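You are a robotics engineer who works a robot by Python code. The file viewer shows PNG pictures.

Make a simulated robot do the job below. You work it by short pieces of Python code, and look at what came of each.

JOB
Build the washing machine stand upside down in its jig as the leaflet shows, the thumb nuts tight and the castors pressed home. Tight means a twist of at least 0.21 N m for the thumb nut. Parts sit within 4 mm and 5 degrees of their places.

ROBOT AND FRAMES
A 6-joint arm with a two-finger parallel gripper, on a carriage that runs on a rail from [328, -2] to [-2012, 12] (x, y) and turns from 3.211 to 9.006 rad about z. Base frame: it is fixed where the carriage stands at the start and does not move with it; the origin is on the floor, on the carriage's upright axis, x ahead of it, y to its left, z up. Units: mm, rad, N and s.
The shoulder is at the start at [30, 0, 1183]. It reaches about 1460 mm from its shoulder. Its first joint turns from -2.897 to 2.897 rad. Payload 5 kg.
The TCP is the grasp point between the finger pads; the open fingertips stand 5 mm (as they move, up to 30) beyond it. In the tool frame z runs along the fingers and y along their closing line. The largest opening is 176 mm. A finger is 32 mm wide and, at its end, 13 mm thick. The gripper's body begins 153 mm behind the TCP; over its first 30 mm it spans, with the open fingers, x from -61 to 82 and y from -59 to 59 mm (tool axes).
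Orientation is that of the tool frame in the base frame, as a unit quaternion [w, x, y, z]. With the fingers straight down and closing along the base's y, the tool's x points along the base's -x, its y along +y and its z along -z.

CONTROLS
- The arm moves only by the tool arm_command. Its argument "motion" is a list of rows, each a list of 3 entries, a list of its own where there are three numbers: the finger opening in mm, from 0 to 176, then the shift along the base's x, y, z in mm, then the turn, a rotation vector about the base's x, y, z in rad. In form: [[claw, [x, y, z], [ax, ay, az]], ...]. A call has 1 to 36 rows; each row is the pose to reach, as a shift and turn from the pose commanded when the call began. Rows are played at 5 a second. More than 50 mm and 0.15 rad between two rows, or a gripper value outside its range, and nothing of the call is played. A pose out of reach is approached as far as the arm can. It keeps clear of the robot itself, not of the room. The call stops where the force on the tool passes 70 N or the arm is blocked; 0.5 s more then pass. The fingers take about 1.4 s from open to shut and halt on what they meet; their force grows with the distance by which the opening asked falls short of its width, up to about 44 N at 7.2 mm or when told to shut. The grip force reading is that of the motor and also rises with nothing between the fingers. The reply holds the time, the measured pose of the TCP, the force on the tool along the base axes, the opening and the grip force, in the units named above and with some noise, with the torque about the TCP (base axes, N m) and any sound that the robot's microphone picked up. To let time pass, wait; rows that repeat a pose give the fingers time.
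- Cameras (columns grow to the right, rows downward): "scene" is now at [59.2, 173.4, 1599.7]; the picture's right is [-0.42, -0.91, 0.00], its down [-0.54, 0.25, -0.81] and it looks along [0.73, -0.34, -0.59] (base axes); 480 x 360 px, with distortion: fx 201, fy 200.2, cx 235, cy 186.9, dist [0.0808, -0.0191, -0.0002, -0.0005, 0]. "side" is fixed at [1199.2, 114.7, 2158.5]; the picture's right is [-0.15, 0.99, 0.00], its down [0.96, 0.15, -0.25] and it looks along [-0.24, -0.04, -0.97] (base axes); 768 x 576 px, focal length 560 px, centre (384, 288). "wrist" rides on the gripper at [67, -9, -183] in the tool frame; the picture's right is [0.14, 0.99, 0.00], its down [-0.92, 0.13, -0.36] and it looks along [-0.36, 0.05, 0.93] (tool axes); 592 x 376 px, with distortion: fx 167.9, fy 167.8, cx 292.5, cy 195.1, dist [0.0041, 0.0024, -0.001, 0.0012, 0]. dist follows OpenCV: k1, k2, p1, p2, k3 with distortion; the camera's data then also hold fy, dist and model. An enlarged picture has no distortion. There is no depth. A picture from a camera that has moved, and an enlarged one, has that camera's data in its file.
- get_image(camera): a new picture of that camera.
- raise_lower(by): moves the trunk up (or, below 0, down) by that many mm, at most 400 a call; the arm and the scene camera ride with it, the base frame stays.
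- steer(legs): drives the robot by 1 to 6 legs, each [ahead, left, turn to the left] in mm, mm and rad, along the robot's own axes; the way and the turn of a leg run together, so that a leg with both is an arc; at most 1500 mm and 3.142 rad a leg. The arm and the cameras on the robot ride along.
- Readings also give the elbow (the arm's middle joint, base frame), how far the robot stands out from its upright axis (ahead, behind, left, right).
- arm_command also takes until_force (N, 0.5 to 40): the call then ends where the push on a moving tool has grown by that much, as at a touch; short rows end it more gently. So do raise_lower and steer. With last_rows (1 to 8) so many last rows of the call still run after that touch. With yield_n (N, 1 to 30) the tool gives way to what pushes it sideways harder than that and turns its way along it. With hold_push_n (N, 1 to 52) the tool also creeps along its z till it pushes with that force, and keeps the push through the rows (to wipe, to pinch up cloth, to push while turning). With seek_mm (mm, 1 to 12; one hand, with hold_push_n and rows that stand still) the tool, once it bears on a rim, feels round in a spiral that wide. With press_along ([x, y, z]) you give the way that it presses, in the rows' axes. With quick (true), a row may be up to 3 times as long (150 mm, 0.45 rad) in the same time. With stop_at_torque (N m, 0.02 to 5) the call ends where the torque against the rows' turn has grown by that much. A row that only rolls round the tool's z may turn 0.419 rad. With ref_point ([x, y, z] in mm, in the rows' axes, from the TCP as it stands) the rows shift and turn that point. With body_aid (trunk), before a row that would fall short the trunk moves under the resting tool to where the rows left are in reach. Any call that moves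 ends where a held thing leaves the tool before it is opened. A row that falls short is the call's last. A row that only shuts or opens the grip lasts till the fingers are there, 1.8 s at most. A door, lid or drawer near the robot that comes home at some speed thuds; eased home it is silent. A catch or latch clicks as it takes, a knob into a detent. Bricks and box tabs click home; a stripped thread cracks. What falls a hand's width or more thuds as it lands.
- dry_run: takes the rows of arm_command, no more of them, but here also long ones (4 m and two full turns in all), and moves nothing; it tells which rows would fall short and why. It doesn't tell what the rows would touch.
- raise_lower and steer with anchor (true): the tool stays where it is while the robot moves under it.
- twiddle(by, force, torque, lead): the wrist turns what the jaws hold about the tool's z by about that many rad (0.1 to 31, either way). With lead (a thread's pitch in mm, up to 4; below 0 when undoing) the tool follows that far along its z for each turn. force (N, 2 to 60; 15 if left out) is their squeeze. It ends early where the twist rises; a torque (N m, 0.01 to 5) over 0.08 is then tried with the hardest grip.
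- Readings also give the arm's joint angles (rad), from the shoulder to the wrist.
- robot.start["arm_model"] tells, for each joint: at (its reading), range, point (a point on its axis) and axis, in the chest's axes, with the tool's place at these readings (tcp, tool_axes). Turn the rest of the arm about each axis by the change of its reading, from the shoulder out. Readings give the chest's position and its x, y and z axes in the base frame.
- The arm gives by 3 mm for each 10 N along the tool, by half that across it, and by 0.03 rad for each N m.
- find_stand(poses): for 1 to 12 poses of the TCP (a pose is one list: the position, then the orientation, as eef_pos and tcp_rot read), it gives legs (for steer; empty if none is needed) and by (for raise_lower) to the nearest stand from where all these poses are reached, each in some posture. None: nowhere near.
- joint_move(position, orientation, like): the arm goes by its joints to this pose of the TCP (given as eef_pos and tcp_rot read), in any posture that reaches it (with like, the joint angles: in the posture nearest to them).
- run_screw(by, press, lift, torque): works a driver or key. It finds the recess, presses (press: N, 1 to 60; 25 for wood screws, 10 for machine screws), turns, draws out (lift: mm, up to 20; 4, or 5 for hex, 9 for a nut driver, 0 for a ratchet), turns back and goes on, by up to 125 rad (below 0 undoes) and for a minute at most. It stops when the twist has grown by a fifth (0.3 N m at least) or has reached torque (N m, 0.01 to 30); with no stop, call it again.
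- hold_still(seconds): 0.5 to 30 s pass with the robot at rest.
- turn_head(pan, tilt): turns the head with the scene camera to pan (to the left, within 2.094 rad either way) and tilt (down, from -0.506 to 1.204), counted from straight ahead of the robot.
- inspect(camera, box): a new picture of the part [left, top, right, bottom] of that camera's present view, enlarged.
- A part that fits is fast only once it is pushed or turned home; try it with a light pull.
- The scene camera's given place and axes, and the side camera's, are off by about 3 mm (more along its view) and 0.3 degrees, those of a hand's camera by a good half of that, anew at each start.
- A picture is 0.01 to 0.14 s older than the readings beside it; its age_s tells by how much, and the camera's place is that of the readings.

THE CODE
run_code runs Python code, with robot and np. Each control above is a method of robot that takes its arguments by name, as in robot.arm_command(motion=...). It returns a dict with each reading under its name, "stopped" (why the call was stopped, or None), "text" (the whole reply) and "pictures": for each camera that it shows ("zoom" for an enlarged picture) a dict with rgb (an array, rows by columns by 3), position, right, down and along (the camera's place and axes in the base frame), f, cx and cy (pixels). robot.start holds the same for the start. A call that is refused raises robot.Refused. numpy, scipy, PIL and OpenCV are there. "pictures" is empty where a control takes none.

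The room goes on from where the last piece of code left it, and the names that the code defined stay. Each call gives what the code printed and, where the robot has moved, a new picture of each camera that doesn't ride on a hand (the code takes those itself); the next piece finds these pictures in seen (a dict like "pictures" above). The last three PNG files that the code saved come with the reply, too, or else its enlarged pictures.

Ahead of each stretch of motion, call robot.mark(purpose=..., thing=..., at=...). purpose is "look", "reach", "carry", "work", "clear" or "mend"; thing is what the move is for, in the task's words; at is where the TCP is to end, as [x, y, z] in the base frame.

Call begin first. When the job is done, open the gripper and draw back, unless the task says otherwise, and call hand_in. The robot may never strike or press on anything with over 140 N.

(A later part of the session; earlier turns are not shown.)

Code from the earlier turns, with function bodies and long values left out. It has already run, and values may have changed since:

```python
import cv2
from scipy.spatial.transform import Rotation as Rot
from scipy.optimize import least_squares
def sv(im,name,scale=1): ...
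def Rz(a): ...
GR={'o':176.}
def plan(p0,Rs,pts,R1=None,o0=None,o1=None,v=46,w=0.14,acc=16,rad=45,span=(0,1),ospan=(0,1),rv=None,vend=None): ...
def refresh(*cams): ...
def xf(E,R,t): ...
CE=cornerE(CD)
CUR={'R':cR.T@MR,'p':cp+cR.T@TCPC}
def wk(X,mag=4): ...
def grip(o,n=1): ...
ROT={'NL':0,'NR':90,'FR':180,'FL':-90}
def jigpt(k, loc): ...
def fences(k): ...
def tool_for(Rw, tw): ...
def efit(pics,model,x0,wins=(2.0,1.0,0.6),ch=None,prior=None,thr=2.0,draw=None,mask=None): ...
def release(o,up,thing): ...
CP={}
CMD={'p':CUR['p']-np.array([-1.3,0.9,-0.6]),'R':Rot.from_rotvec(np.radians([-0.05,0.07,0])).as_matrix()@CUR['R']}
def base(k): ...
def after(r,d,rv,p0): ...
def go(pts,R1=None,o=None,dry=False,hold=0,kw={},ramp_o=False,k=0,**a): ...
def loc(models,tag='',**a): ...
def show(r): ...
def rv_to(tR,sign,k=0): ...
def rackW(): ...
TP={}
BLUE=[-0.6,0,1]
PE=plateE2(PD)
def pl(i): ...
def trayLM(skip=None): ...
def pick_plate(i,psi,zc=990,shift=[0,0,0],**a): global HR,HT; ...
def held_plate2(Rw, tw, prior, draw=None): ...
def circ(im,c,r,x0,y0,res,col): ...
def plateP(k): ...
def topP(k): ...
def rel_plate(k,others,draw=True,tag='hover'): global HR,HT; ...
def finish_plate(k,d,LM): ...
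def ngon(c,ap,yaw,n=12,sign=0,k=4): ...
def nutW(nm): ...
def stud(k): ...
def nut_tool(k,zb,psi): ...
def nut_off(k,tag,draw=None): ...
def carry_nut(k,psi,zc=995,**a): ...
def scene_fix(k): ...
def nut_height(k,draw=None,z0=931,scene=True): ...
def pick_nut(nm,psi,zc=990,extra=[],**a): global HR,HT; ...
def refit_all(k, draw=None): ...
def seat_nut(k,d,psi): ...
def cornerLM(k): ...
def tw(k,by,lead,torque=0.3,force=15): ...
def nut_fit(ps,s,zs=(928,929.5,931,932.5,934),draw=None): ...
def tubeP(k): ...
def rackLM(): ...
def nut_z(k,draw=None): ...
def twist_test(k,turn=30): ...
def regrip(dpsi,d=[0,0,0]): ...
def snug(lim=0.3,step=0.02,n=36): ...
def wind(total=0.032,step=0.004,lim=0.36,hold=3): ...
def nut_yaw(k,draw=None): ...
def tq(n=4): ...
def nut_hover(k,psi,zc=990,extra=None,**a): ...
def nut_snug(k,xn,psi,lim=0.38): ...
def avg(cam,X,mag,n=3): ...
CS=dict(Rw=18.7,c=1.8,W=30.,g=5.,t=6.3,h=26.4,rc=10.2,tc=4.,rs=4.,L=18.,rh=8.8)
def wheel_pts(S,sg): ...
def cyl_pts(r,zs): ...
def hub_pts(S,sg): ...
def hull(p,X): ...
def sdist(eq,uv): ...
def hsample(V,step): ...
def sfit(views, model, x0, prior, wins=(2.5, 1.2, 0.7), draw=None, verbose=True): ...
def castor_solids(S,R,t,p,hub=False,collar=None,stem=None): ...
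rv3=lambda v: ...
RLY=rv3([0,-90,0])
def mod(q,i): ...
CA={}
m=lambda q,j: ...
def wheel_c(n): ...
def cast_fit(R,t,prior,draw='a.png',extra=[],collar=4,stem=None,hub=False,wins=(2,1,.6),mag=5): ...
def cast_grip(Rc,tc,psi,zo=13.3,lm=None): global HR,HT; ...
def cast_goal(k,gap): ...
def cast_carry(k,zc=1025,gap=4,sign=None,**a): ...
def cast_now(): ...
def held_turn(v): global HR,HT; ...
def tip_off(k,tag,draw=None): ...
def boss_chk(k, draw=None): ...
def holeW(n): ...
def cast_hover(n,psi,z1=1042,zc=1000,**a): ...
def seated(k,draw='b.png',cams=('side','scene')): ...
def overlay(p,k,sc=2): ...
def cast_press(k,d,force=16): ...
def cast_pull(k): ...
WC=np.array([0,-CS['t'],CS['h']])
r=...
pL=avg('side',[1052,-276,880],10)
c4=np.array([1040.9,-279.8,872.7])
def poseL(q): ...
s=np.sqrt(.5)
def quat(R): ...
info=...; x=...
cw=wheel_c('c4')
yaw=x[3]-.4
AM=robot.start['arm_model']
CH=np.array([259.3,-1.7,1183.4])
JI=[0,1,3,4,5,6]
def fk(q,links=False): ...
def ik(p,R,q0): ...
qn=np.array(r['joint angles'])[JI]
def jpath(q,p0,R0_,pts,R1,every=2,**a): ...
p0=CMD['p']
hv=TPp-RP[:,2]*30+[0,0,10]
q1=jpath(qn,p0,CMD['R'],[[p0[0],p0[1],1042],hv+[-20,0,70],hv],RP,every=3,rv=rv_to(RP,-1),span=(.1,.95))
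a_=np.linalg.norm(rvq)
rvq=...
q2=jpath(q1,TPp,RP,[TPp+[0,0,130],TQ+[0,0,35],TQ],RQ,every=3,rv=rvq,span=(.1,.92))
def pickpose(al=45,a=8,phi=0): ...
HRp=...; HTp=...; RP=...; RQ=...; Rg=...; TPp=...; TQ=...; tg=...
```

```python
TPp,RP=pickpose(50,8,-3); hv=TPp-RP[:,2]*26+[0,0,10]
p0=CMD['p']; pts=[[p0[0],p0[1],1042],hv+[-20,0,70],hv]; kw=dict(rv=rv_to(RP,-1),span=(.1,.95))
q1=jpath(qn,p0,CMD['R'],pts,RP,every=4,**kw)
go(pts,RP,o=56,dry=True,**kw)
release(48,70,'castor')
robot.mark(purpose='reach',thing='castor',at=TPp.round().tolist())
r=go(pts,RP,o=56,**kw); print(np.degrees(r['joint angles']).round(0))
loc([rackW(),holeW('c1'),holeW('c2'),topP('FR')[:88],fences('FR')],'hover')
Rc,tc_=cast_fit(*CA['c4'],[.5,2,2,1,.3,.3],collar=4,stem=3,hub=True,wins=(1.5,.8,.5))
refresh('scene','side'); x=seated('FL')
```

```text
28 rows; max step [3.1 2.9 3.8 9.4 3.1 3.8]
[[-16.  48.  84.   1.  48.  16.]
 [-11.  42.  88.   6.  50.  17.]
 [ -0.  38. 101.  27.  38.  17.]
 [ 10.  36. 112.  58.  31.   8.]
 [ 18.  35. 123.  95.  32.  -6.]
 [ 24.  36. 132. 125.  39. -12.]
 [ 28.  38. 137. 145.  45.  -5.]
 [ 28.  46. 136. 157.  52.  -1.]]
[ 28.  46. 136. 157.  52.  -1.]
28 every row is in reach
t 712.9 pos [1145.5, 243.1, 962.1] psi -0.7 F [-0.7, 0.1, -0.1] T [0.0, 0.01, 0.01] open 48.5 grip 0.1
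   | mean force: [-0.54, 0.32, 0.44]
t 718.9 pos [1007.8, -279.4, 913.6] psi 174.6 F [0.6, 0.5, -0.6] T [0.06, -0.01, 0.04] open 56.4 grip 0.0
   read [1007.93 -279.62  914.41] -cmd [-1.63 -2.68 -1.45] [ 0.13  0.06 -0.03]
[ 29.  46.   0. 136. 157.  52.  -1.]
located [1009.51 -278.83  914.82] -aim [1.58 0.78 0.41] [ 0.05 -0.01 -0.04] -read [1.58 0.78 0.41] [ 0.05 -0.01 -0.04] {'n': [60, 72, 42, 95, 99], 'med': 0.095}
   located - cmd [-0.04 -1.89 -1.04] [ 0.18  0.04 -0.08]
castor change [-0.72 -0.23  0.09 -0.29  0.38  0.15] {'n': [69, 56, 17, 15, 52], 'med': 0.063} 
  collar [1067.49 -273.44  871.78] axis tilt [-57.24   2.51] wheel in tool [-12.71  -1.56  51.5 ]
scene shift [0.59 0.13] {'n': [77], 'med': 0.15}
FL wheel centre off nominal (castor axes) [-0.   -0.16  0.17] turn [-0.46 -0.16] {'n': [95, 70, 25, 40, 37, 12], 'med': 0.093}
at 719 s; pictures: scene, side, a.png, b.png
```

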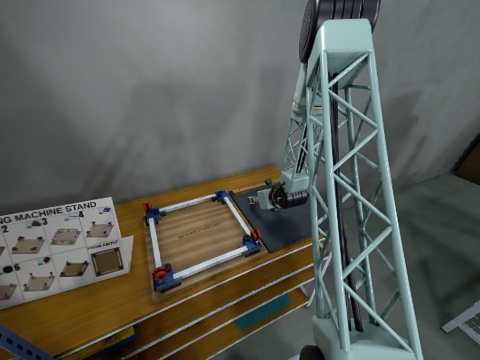

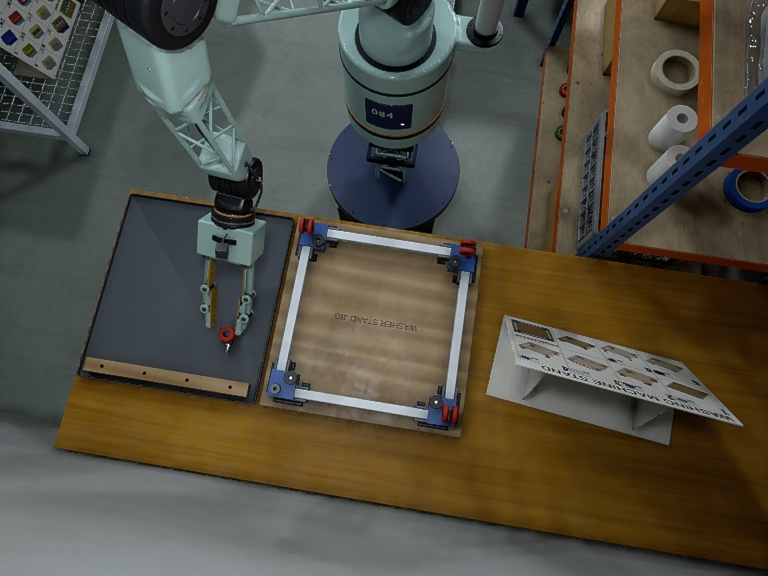

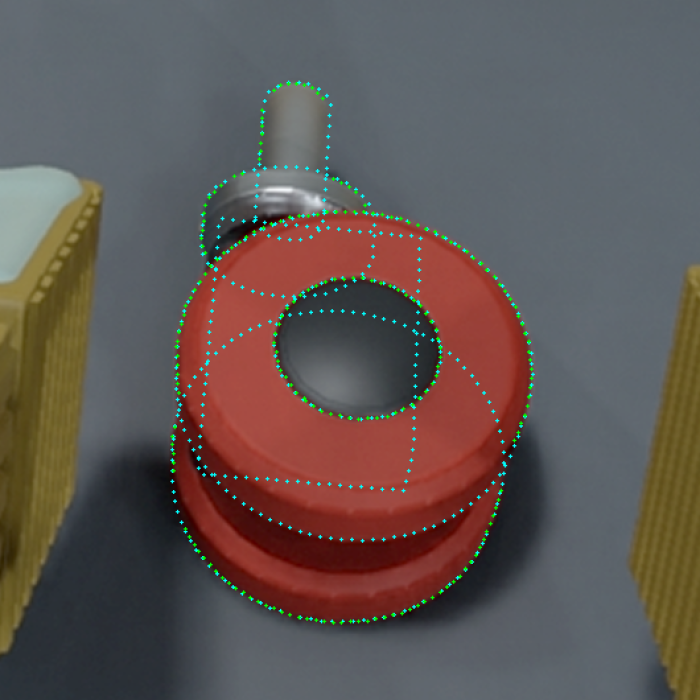

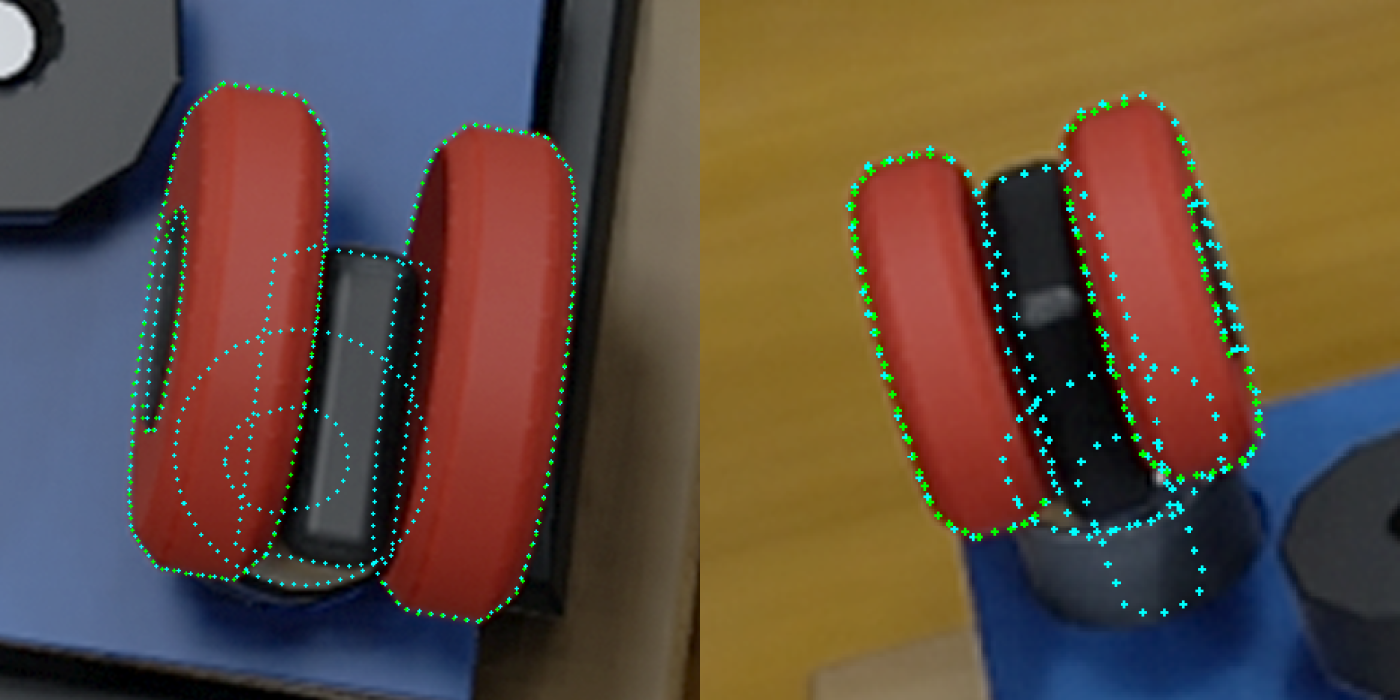

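```python
def line_to(tp,tR,k=0.8,force=5,step=6):
    p0,Rs=base(k); d=np.array(tp,float)-p0; rv=Rot.from_matrix(tR@Rs.T).as_rotvec(); n=max(2,int(np.ceil(np.linalg.norm(d)/step)))
    rows=[[GR['o'],(d*(i+1)/n).tolist(),rv.tolist()] for i in range(n)]
    r=robot.arm_command(motion=rows,until_force=force); show(r); after(r,d,rv,p0)
    if r['stopped']: CMD['p']=CUR['p'].copy()
    return r
LMT=[rackW(),holeW('c1'),holeW('c2'),topP('FR')[:88],fences('FR')]
r=line_to(TPp+[0,-0.25,-0.3],RP)
loc(LMT,'down'); Rc,tc_=cast_fit(Rc,tc_,[.5,2,2,1,.3,.3],collar=4,stem=3,hub=True,wins=(1.5,.8,.5),draw=None)
print('finger corner z',(CUR['p']+CUR['R']@[-16,0,25.5])[2])
assert not r['stopped']
r=grip(26); assert 34<r['opening']<41
loc(LMT,'pick'); Rc,tc_=cast_fit(Rc,tc_,[.5,2,2,1,1,1],collar=4,stem=3,hub=True,wins=(1.5,.8,.5))
HR,HT=CUR['R'].T@Rc,CUR['R'].T@(tc_-CUR['p']); print(HR,HT)
```

```text
t 720.7 pos [1026.7, -279.0, 889.1] psi 174.6 F [-0.3, -0.6, 0.3] T [-0.03, -0.08, 0.02] open 56.4 grip 0.1
   read [1027.77 -278.49  889.92] -cmd [-1.66 -1.01  0.24] [ 0.4   0.11 -0.22]
located [1029.55 -278.27  889.72] -aim [ 1.78  0.22 -0.19] [-0.14 -0.01  0.02] -read [ 1.78  0.22 -0.19] [-0.14 -0.01  0.02] {'n': [62, 64, 41, 86, 96], 'med': 0.09}
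   located - cmd [ 0.13 -0.78  0.04] [ 0.26  0.1  -0.19]
castor change [-0.38  0.03 -0.14  0.08  0.04 -0.01] {'n': [69, 59, 18, 16, 52], 'med': 0.053} 
  collar [1067.63 -273.38  871.37] axis tilt [-57.24   2.43] wheel in tool [-6.5   0.71 20.47]
finger corner z 861.0635862282804
t 721.5 pos [1026.9, -279.1, 888.8] psi 174.6 F [0.5, -0.7, 0.3] T [-0.01, 0.04, -0.04] open 38.1 grip 43.6
   | mean force: [0.21, -0.17, 0.14]
located [1029.53 -278.17  889.24] -aim [-0.03  0.1  -0.49] [-0.03  0.   -0.03] -read [-0.03  0.1  -0.49] [-0.03  0.   -0.03] {'n': [64, 65, 43, 89, 94], 'med': 0.08}
   located - cmd [ 0.1  -0.68 -0.45] [ 0.23  0.11 -0.23]
castor change [ 0.04  0.98  0.04 -0.12  0.18  0.19] {'n': [55, 43, 12, 16, 52], 'med': 0.06} 
  collar [1067.64 -272.46  871.3 ] axis tilt [-57.24   2.56] wheel in tool [-6.14 -0.19 20.09]
[[ 0.77 -0.04 -0.64]
 [-0.01 -1.    0.05]
 [-0.64 -0.03 -0.77]] [10.35 -9.23 40.18]
at 722 s; pictures: scene, side, a.png
```

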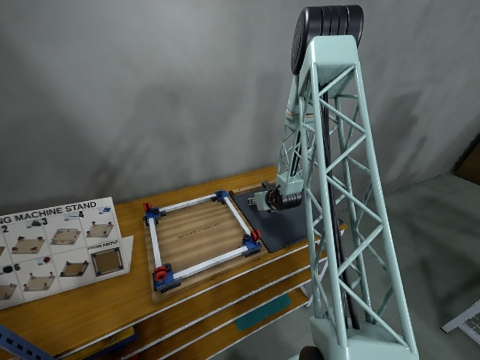

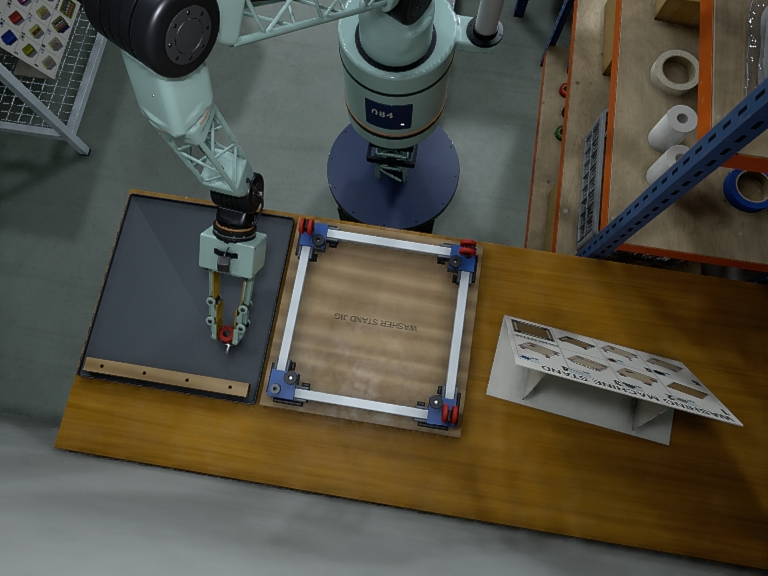

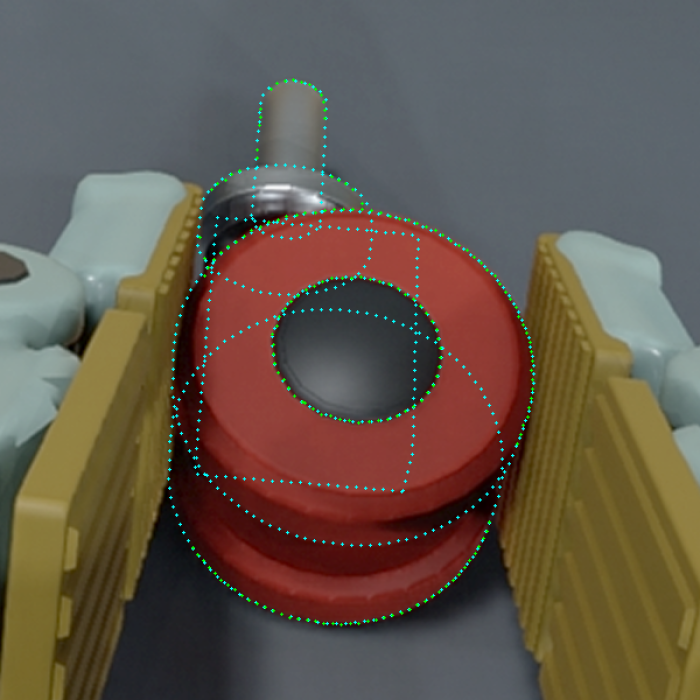

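```python
TQ,RQ=tool_for(*cast_goal('FR',7)); p0=CMD['p']; rvq=rv_to(RQ,1); print(TQ,np.degrees(rvq))
pts=[p0+[0,0,135],TQ+[0,0,38],TQ]; kw=dict(rv=rvq,span=(.12,.9))
qn=np.array(r['joint angles'])[JI]; q2=jpath(qn,p0,CMD['R'],pts,RQ,every=4,**kw)
# lowest points of the castor and the camera housing along the way
body=np.vstack([s['X'] for s in castor_solids(CS,HR,HT,dict(position=np.zeros(3)))]+[[[x_,y_,25.5] for x_ in (-16,16) for y_ in (-32,32)]])
print([(int(P[0]),int(P[1]),int((P+body@(Rot.from_rotvec(v).as_matrix()@CMD['R']).T)[:,2].min())) for o,P,v in plan(p0,CMD['R'],pts,RQ,None,20,**kw)])
go(pts,RQ,dry=True,**kw)
```

```text
[1130.86 -129.1   985.87] [-127.41    3.8   128.34]
27 rows; max step [1.5 2.7 0.7 4.3 2.2 9.6]
[[  28.   49.  133.  158.   52.   -1.]
 [  28.   42.  134.  154.   47.  -11.]
 [  30.   38.  132.  145.   42.  -35.]
 [  28.   36.  130.  139.   37.  -59.]
 [  24.   35.  127.  136.   32.  -85.]
 [  20.   35.  125.  136.   26. -112.]
 [  15.   35.  122.  143.   19. -145.]]
[  12.   38.  121.  152.   20. -161.]
[(1029, -277, 867), (1029, -277, 893), (1029, -277, 907), (1029, -277, 920), (1029, -277, 931), (1029, -277, 940), (1029, -276, 949), (1031, -274, 957), (1034, -269, 964), (1038, -263, 969), (1043, -256, 973), (1048, -249, 977), (1053, -242, 979), (1058, -235, 977), (1063, -227, 976), (1068, -220, 974), (1073, -212, 972), (1079, -204, 970), (1084, -196, 969), (1090, -188, 967), (1096, -179, 967), (1102, -170, 966), (1109, -160, 965), (1116, -149, 963), (1124, -138, 958), (1130, -129, 940), (1130, -129, 930)]
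27 every row is in reach
at 722 s; pictures: scene, side
```

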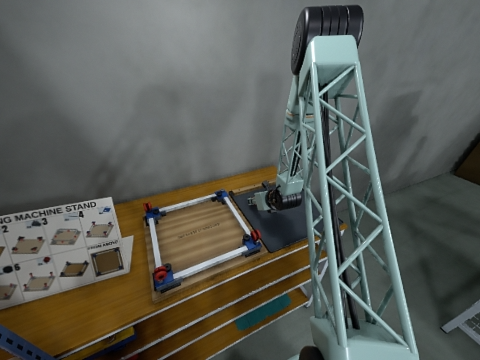

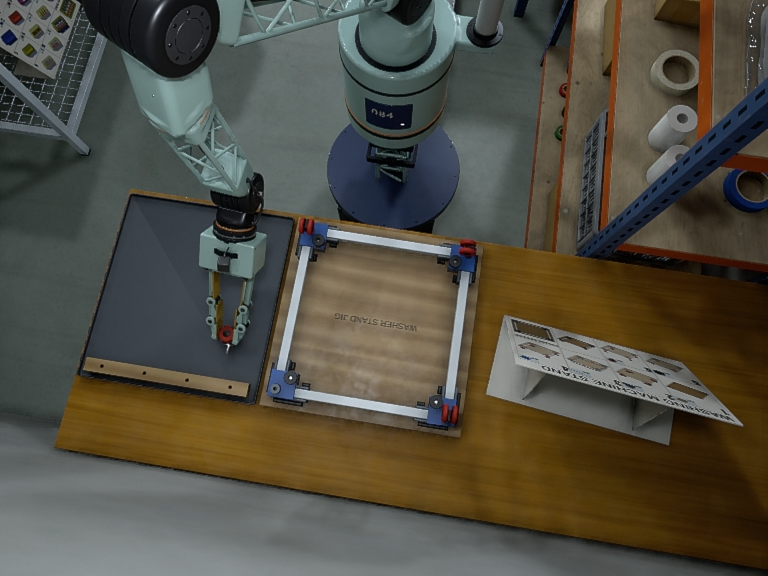

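```python
robot.mark(purpose='carry',thing='castor',at=(TQ-[0,0,15]).round().tolist())
r=go(pts,RQ,**kw); print(np.degrees(r['joint angles']).round(0))
k='FR'; d=tip_off(k,'hover')
refresh('scene','side'); pd=avg('side',CP[k][:3]+[0,0,25],10,2)
R2,t2=cast_fit(*cast_now(),[1.5,1,1,1,1,1],collar=4,stem=3,hub=True,wins=(1.5,.8,.5),extra=[pd]); print('tip - boss',t2+R2@[0,0,-CS['L']]-CP[k][:3])
pw=wk(CP[k][:3]+[0,0,10],6); sv(overlay(pw,k),'b.png'); sv(overlay(pd,k),'c.png')
```

```text
t 727.3 pos [1130.6, -129.9, 984.0] psi -2.2 F [0.2, 0.7, -0.7] T [0.0, -0.04, 0.0] open 38.1 grip 43.8
   read [1130.71 -128.68  984.71] -cmd [-0.15  0.42 -1.17] [ 0.08 -0.18 -0.31]
[  12.   38.    0.  122.  153.   21. -161.]
located [1132.87 -128.68  985.39] -aim [ 2.16 -0.    0.68] [-0.23 -0.02  0.09] -read [ 2.16 -0.    0.68] [-0.23 -0.02  0.09] {'n': [85, 101, 40], 'med': 0.157}
   located - cmd [ 2.01  0.41 -0.49] [-0.15 -0.2  -0.21]
tip - boss [2.18 0.2  6.59] tilt [-0.2   0.15]
castor change [ 0.56  0.15  0.35  0.59 -0.05 -0.44] {'n': [21, 51, 0, 2, 52, 66, 31, 0, 0, 18], 'med': 0.07} 
  collar [1149.81 -136.93  947.93] axis tilt [-0.14  0.74] wheel in tool [-5.94 -0.33 19.46]
tip - boss [ 1.51 -0.4   7.03]
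at 727 s; pictures: scene, side, a.png, b.png, c.png
```

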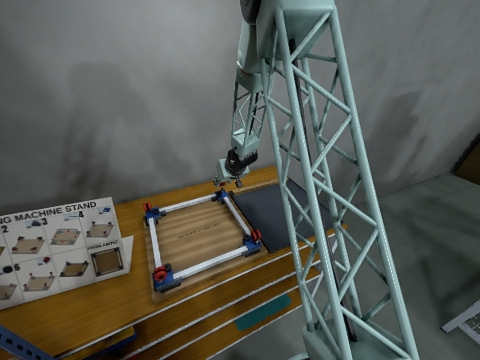

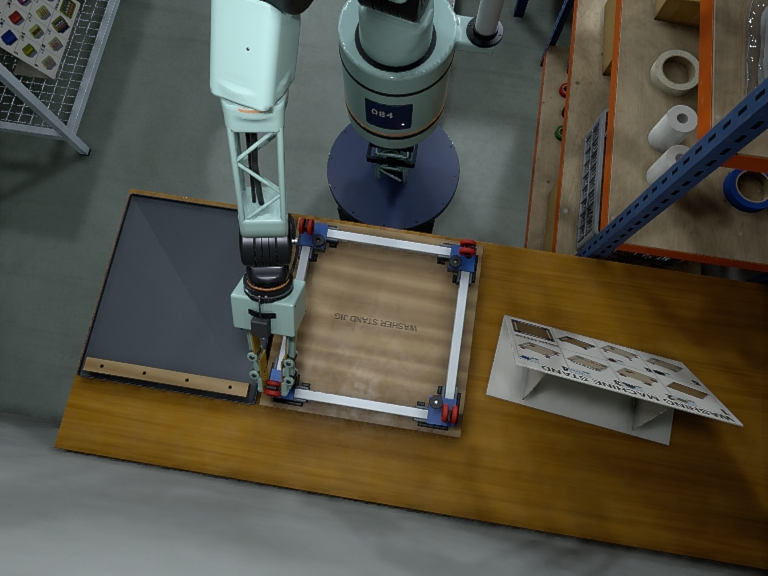

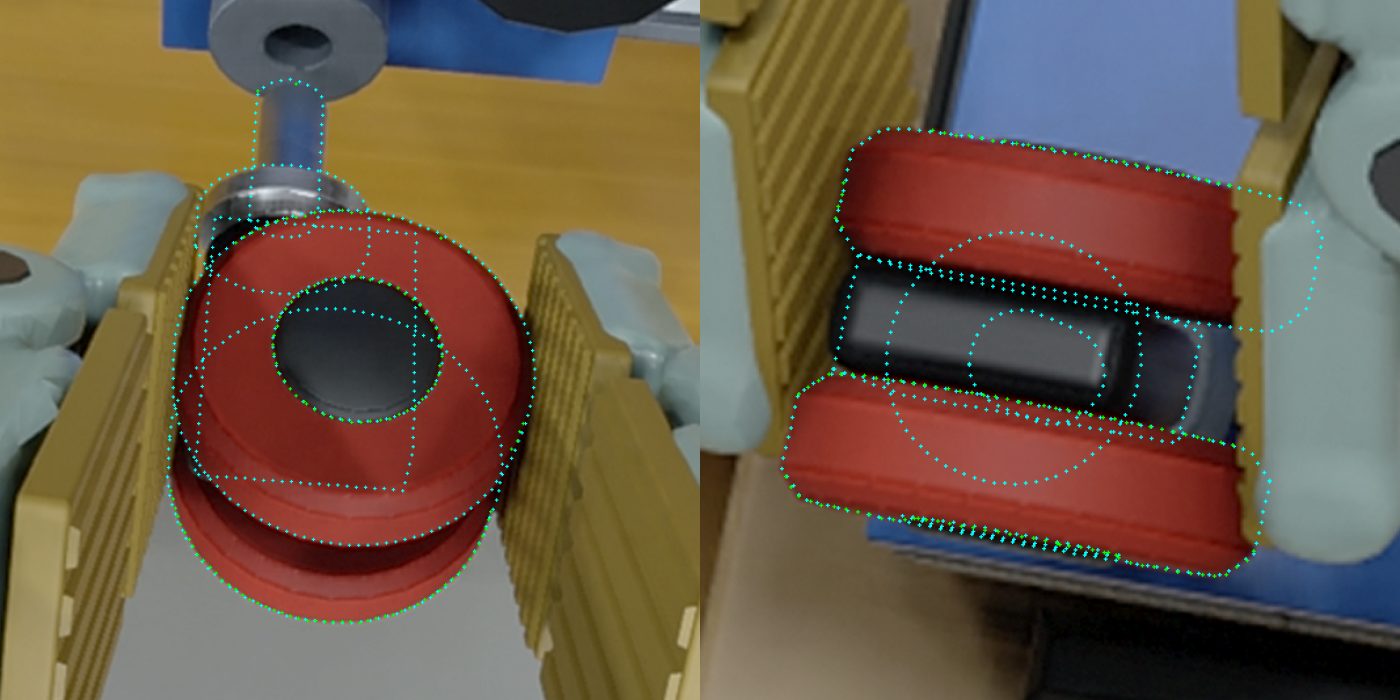

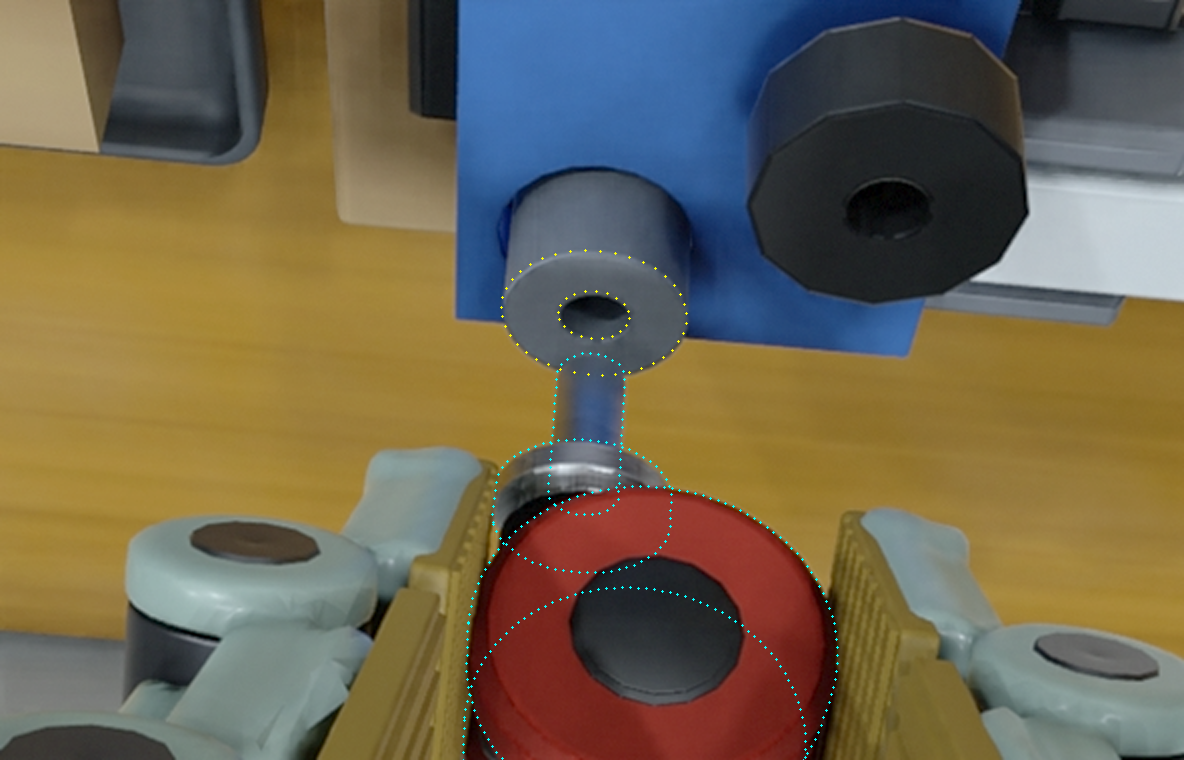

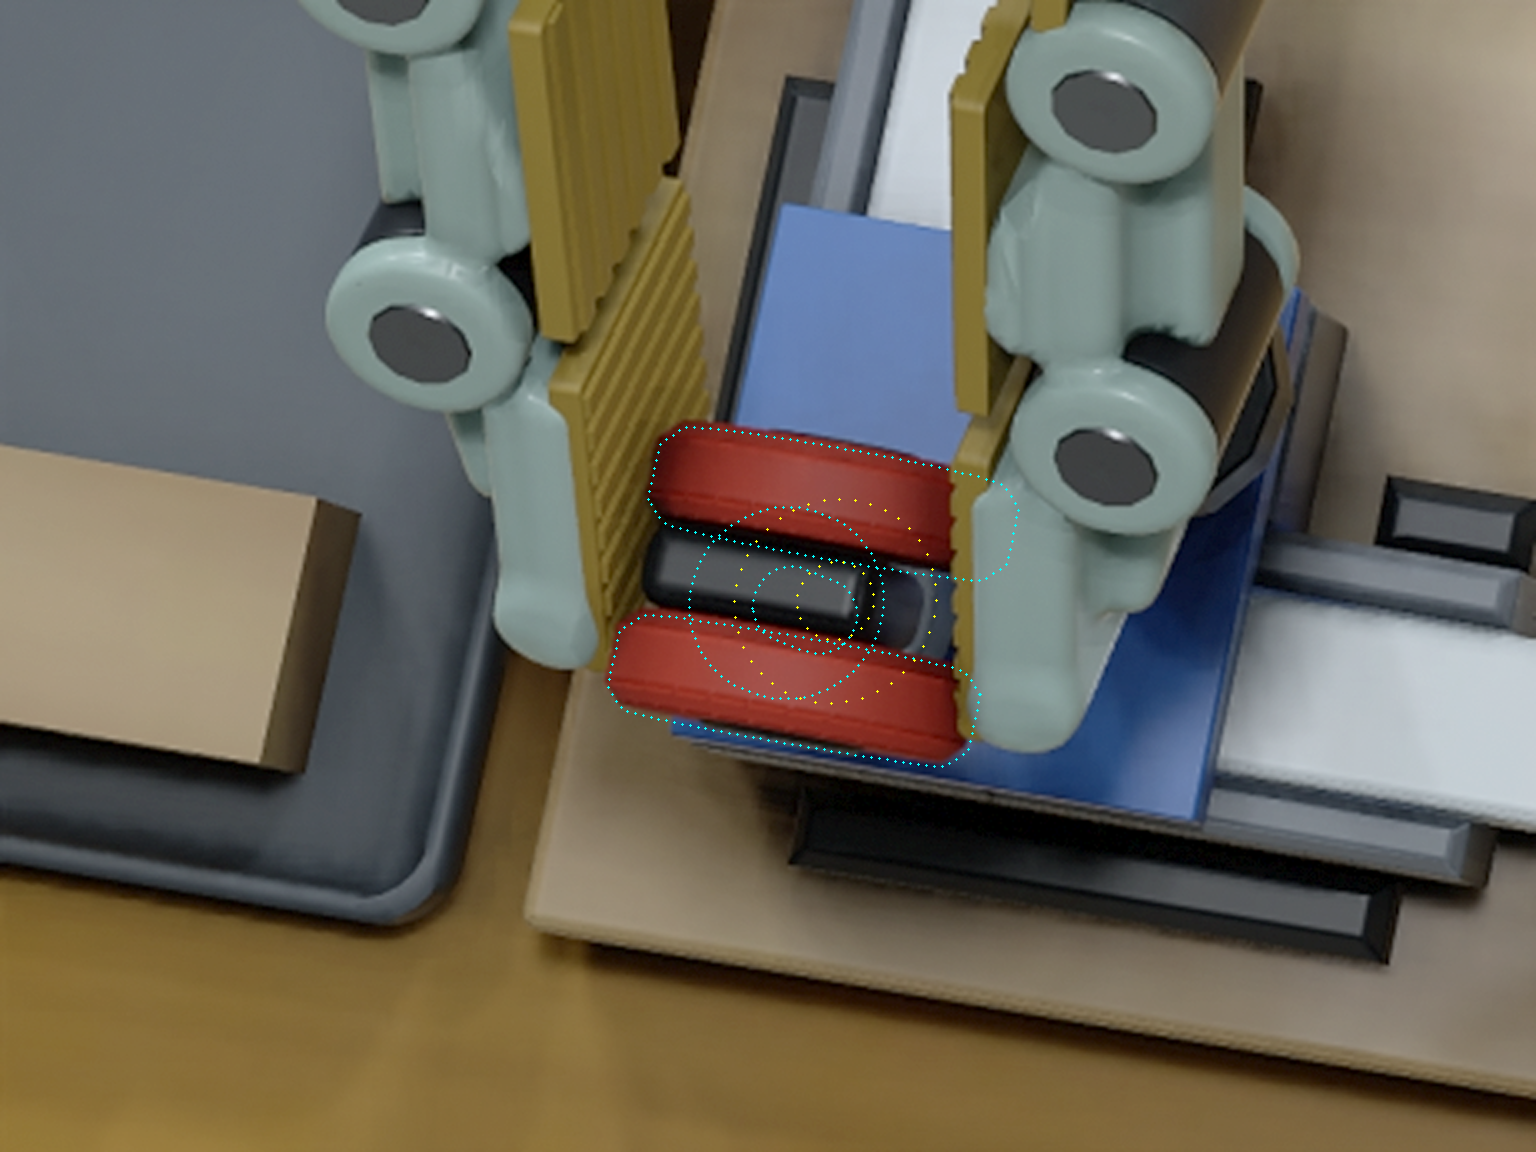

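```python
HT=HT+CUR['R'].T@np.array([-0.65,-0.2,0.42]); R,t=cast_now(); d=t+R@[0,0,-CS['L']]-CP['FR'][:3]; print(d)
F=np.array([[x_,y_,z_] for x_ in np.linspace(-16,16,17) for y_ in (-32,-26,-19,19,26,32) for z_ in np.arange(-10,25.6,1.42)])
X=CUR['p']-d-[0,0,CS['L']]+F@CUR['R'].T; s_=stud('FR')
dist=np.hypot(np.maximum(0,np.hypot(X[:,0]-s_[0],X[:,1]-s_[1])-15.4),np.maximum(0,X[:,2]-930.1)); print('finger to nut at the seat',dist.min(),'lowest',X[:,2].min())
assert dist.min()>1.5
r,d=cast_press('FR',d,force=14)
```

```text
[1.53 0.   7.01]
finger to nut at the seat 1.6055012954957508 lowest 929.1759503169502
t 730.1 pos [1129.1, -130.3, 961.2] psi -2.1 F [1.1, 1.7, -0.6] T [-0.13, -0.12, -0.04] open 38.1 grip 43.8
   | heard: snap
   | stopped in row 11: the force on the tool changed by as much as was asked; the commanded pose now lies on the row's line, as far along as the tool got
   read [1129.23 -128.48  960.82] -cmd [-0.22  0.76  7.96] [-0.3  -0.18 -0.37]
   went down 24.565276539062097
located [1129.75 -128.91  960.7 ] -aim [ 0.52 -0.43 -0.12] [ 0.09 -0.01 -0.15] -read [ 0.52 -0.43 -0.12] [ 0.09 -0.01 -0.15] {'n': [40, 50, 39], 'med': 0.14}
   located - cmd [ 0.3   0.33 -0.12] [-0.21 -0.19 -0.52]
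tip - boss [ -1.76  -0.23 -17.73] tilt [-0.05  0.1 ]
at 730 s; pictures: scene, side, 1328_zoom.png, 1329_zoom.png, 1330_zoom.png
```

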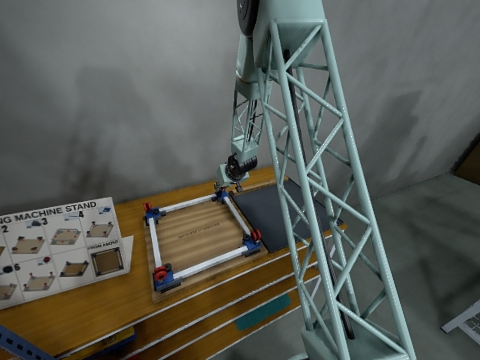

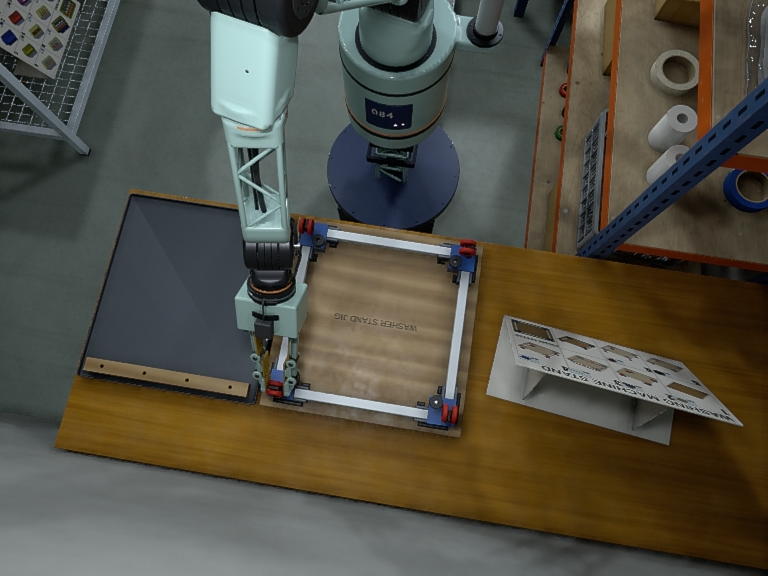

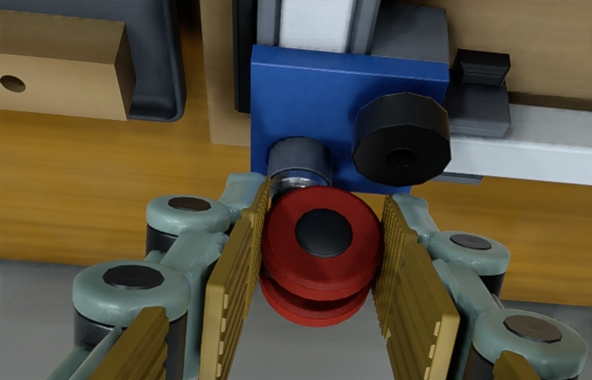

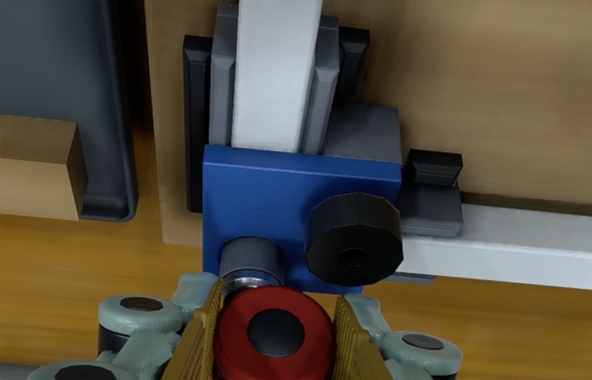

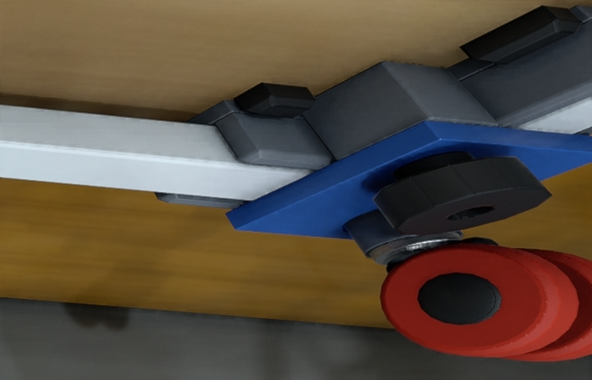

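```python
r,d=cast_pull('FR')
assert r['stopped'] and d[2]<-16
p0=CMD['p']; end=np.array([1020,-330,1080.]); pts=[p0+[-45,0,85],end]
go(pts,CMD['R'],o=56,dry=True)
robot.mark(purpose='clear',thing='castor',at=end.tolist())
grip(56)
r=go(pts,CMD['R'],o=56)
```

```text
t 731.4 pos [1129.1, -130.2, 961.2] psi -2.1 F [0.4, 0.7, -1.2] T [-0.08, -0.06, -0.01] open 38.1 grip 43.3
   | stopped in row 4: the force on the tool changed by as much as was asked; the commanded pose now lies on the row's line, as far along as the tool got
located [1127.15 -128.51  960.92] -aim [-1.67 -0.81  0.93] [-0.07  0.03  0.19] -read [-1.67 -0.81  0.93] [-0.07  0.03  0.19] {'n': [14, 28, 36], 'med': 0.133}
   located - cmd [-2.3   0.73  0.1 ] [-0.36 -0.13 -0.19]
tip - boss [ -4.37   0.12 -17.5 ] tilt [0.01 0.26]
10 every row is in reach
t 732.2 pos [1127.4, -129.8, 961.1] psi -2.2 F [0.4, 0.8, -0.3] T [-0.02, 0.02, -0.02] open 55.8 grip 0.1
   | mean force: [0.44, 0.23, -0.56]
t 734.7 pos [1019.3, -330.2, 1079.3] psi -2.3 F [0.3, 1.0, -0.2] T [0.0, -0.03, -0.03] open 55.8 grip 0.2
   read [1019.04 -329.23 1079.35] -cmd [-0.96  0.77 -0.65] [ 0.23 -0.03 -0.3 ]
at 735 s; pictures: scene, side, 1334_zoom.png, 1335_zoom.png, 1336_zoom.png
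```

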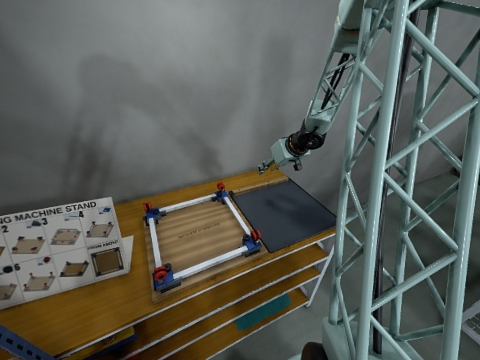

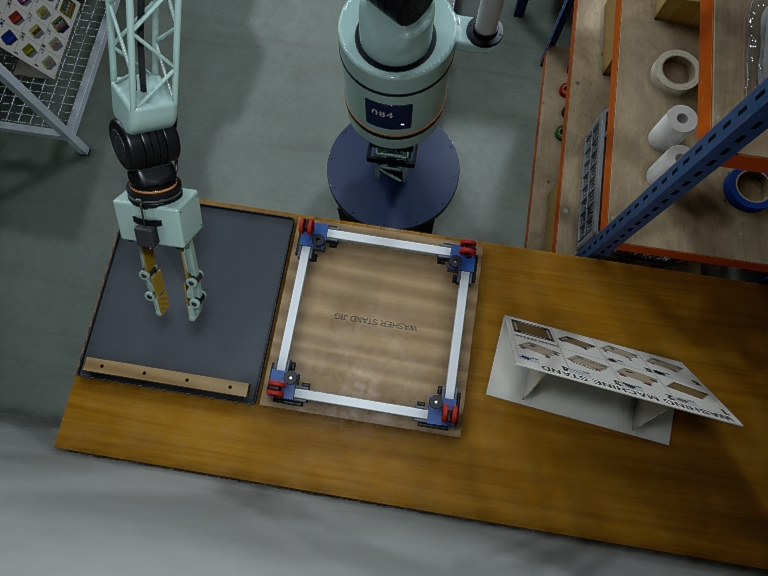

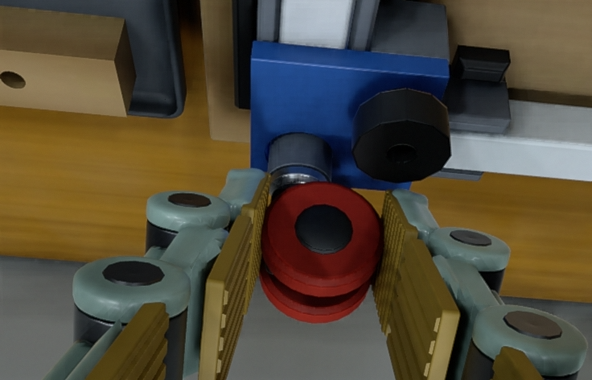

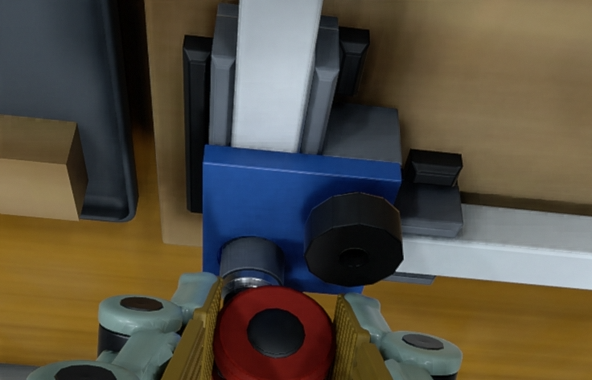

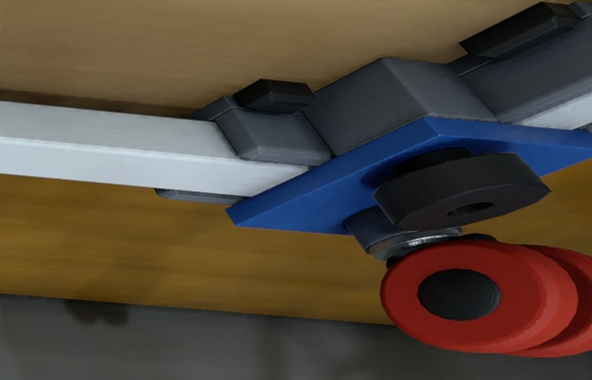

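```python
refresh()
for k in ROT: x=seated(k,draw=None)
for k in ROT:
    g=CP[k]; p=avg('side',jigpt(k,[15,-15,915]),7,2)
    cs=[hull(p,s['X'])[1] for s in castor_solids(CS,*cast_goal(k,-18),p)]
    def msk(p_,uv,E):
        ok=np.ones(len(uv),bool)
        for e in cs: ok&=sdist(e,uv)>5
        return ok
    E=CE[60:][(np.abs(CE[60:,0])>45)|(np.abs(CE[60:,1])>45)]
    xc,ic=efit([p],lambda q:xf(E,Rz(np.radians(q[2])),[q[0],q[1],923]),[g[0],g[1],g[3]],wins=(1.5,.8,.5),prior=[3,3,2],thr=3,mask=msk)
    xp,ip=efit([p],lambda q:xf(PE[76:],Rz(np.radians(q[2])),[q[0],q[1],910.7]),[g[0],g[1],g[3]],wins=(2.5,1,.5),prior=[2,2,3],ch=BLUE,thr=3,mask=msk)
    j=jigpt(k,[0,0,0])[:2]; print(k,'corner off',xc[:2]-j,'yaw %.1f'%((xc[2]-ROT[k]+.4+180)%360-180),ic,'| plate off',xp[:2]-j,'yaw %.1f'%((xp[2]-ROT[k]+.4+180)%360-180),ip)
g=lambda p,s:cv2.resize((255*(p['rgb']/255.)**.75).astype(np.uint8),s,interpolation=cv2.INTER_CUBIC)
ims=[g(avg('scene',jigpt(k,[15,-15,925]),9,2),(640,480)) for k in ('FL','FR','NL','NR')]
sv(np.vstack([np.hstack(ims[:2]),np.hstack(ims[2:])]),'a.png')
sv(g(avg('side',[960,55,900],2.3,1),(1200,900)),'b.png')
p=robot.inspect(camera='scene',box=[0,190,150,310])['pictures']['zoom']; sv(g(p,(1300,1040)),'c.png')
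print(TP)
```

```text
scene shift [ 0.27 -0.14] {'n': [99], 'med': 0.162}
NL wheel centre off nominal (castor axes) [ 0.34 -0.28 -0.22] turn [-0.23  0.57] {'n': [76, 61, 41, 66, 64, 43], 'med': 0.079}
scene shift [0.1  0.38] {'n': [69], 'med': 0.155}
NR wheel centre off nominal (castor axes) [-0.03 -0.19  0.2 ] turn [-0.28 -0.1 ] {'n': [85, 65, 34, 56, 44, 31], 'med': 0.1}
scene shift [-0.14  0.43] {'n': [66], 'med': 0.147}
FR wheel centre off nominal (castor axes) [-0.14 -0.3   0.36] turn [ 0.5  -0.44] {'n': [88, 62, 20, 19, 22, 28], 'med': 0.071}
scene shift [0.37 0.12] {'n': [74], 'med': 0.166}
FL wheel centre off nominal (castor axes) [ 0.07 -0.17  0.25] turn [-0.48 -0.18] {'n': [92, 70, 26, 39, 37, 12], 'med': 0.099}
NL corner off [0.36 0.19] yaw -0.5 {'n': [56], 'med': 0.131} | plate off [1.39 0.39] yaw -0.4 {'n': [41], 'med': 0.065}
NR corner off [-0.51  0.65] yaw -0.3 {'n': [58], 'med': 0.124} | plate off [-0.78  1.21] yaw 0.5 {'n': [40], 'med': 0.075}
FR corner off [-1.77 -1.02] yaw -0.9 {'n': [47], 'med': 0.187} | plate off [-1.34 -1.3 ] yaw 0.1 {'n': [43], 'med': 0.09}
FL corner off [-0.21 -0.06] yaw 0.2 {'n': [51], 'med': 0.202} | plate off [ 0.57 -0.77] yaw 1.3 {'n': [42], 'med': 0.109}
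{'F': array([1151.49,   52.44,   -0.59,  902.5 ,  169.17,   10.19]), 'R': array([ 960.1 , -134.75,  -90.09,  902.5 ,  169.07,    9.82]), 'L': array([962.18, 245.15, -90.44, 902.5 , 169.07,  10.69]), 'N': array([771.17,  56.09,  -0.19, 902.5 , 169.17,   9.88])}
at 735 s; pictures: a.png, b.png, c.png
```

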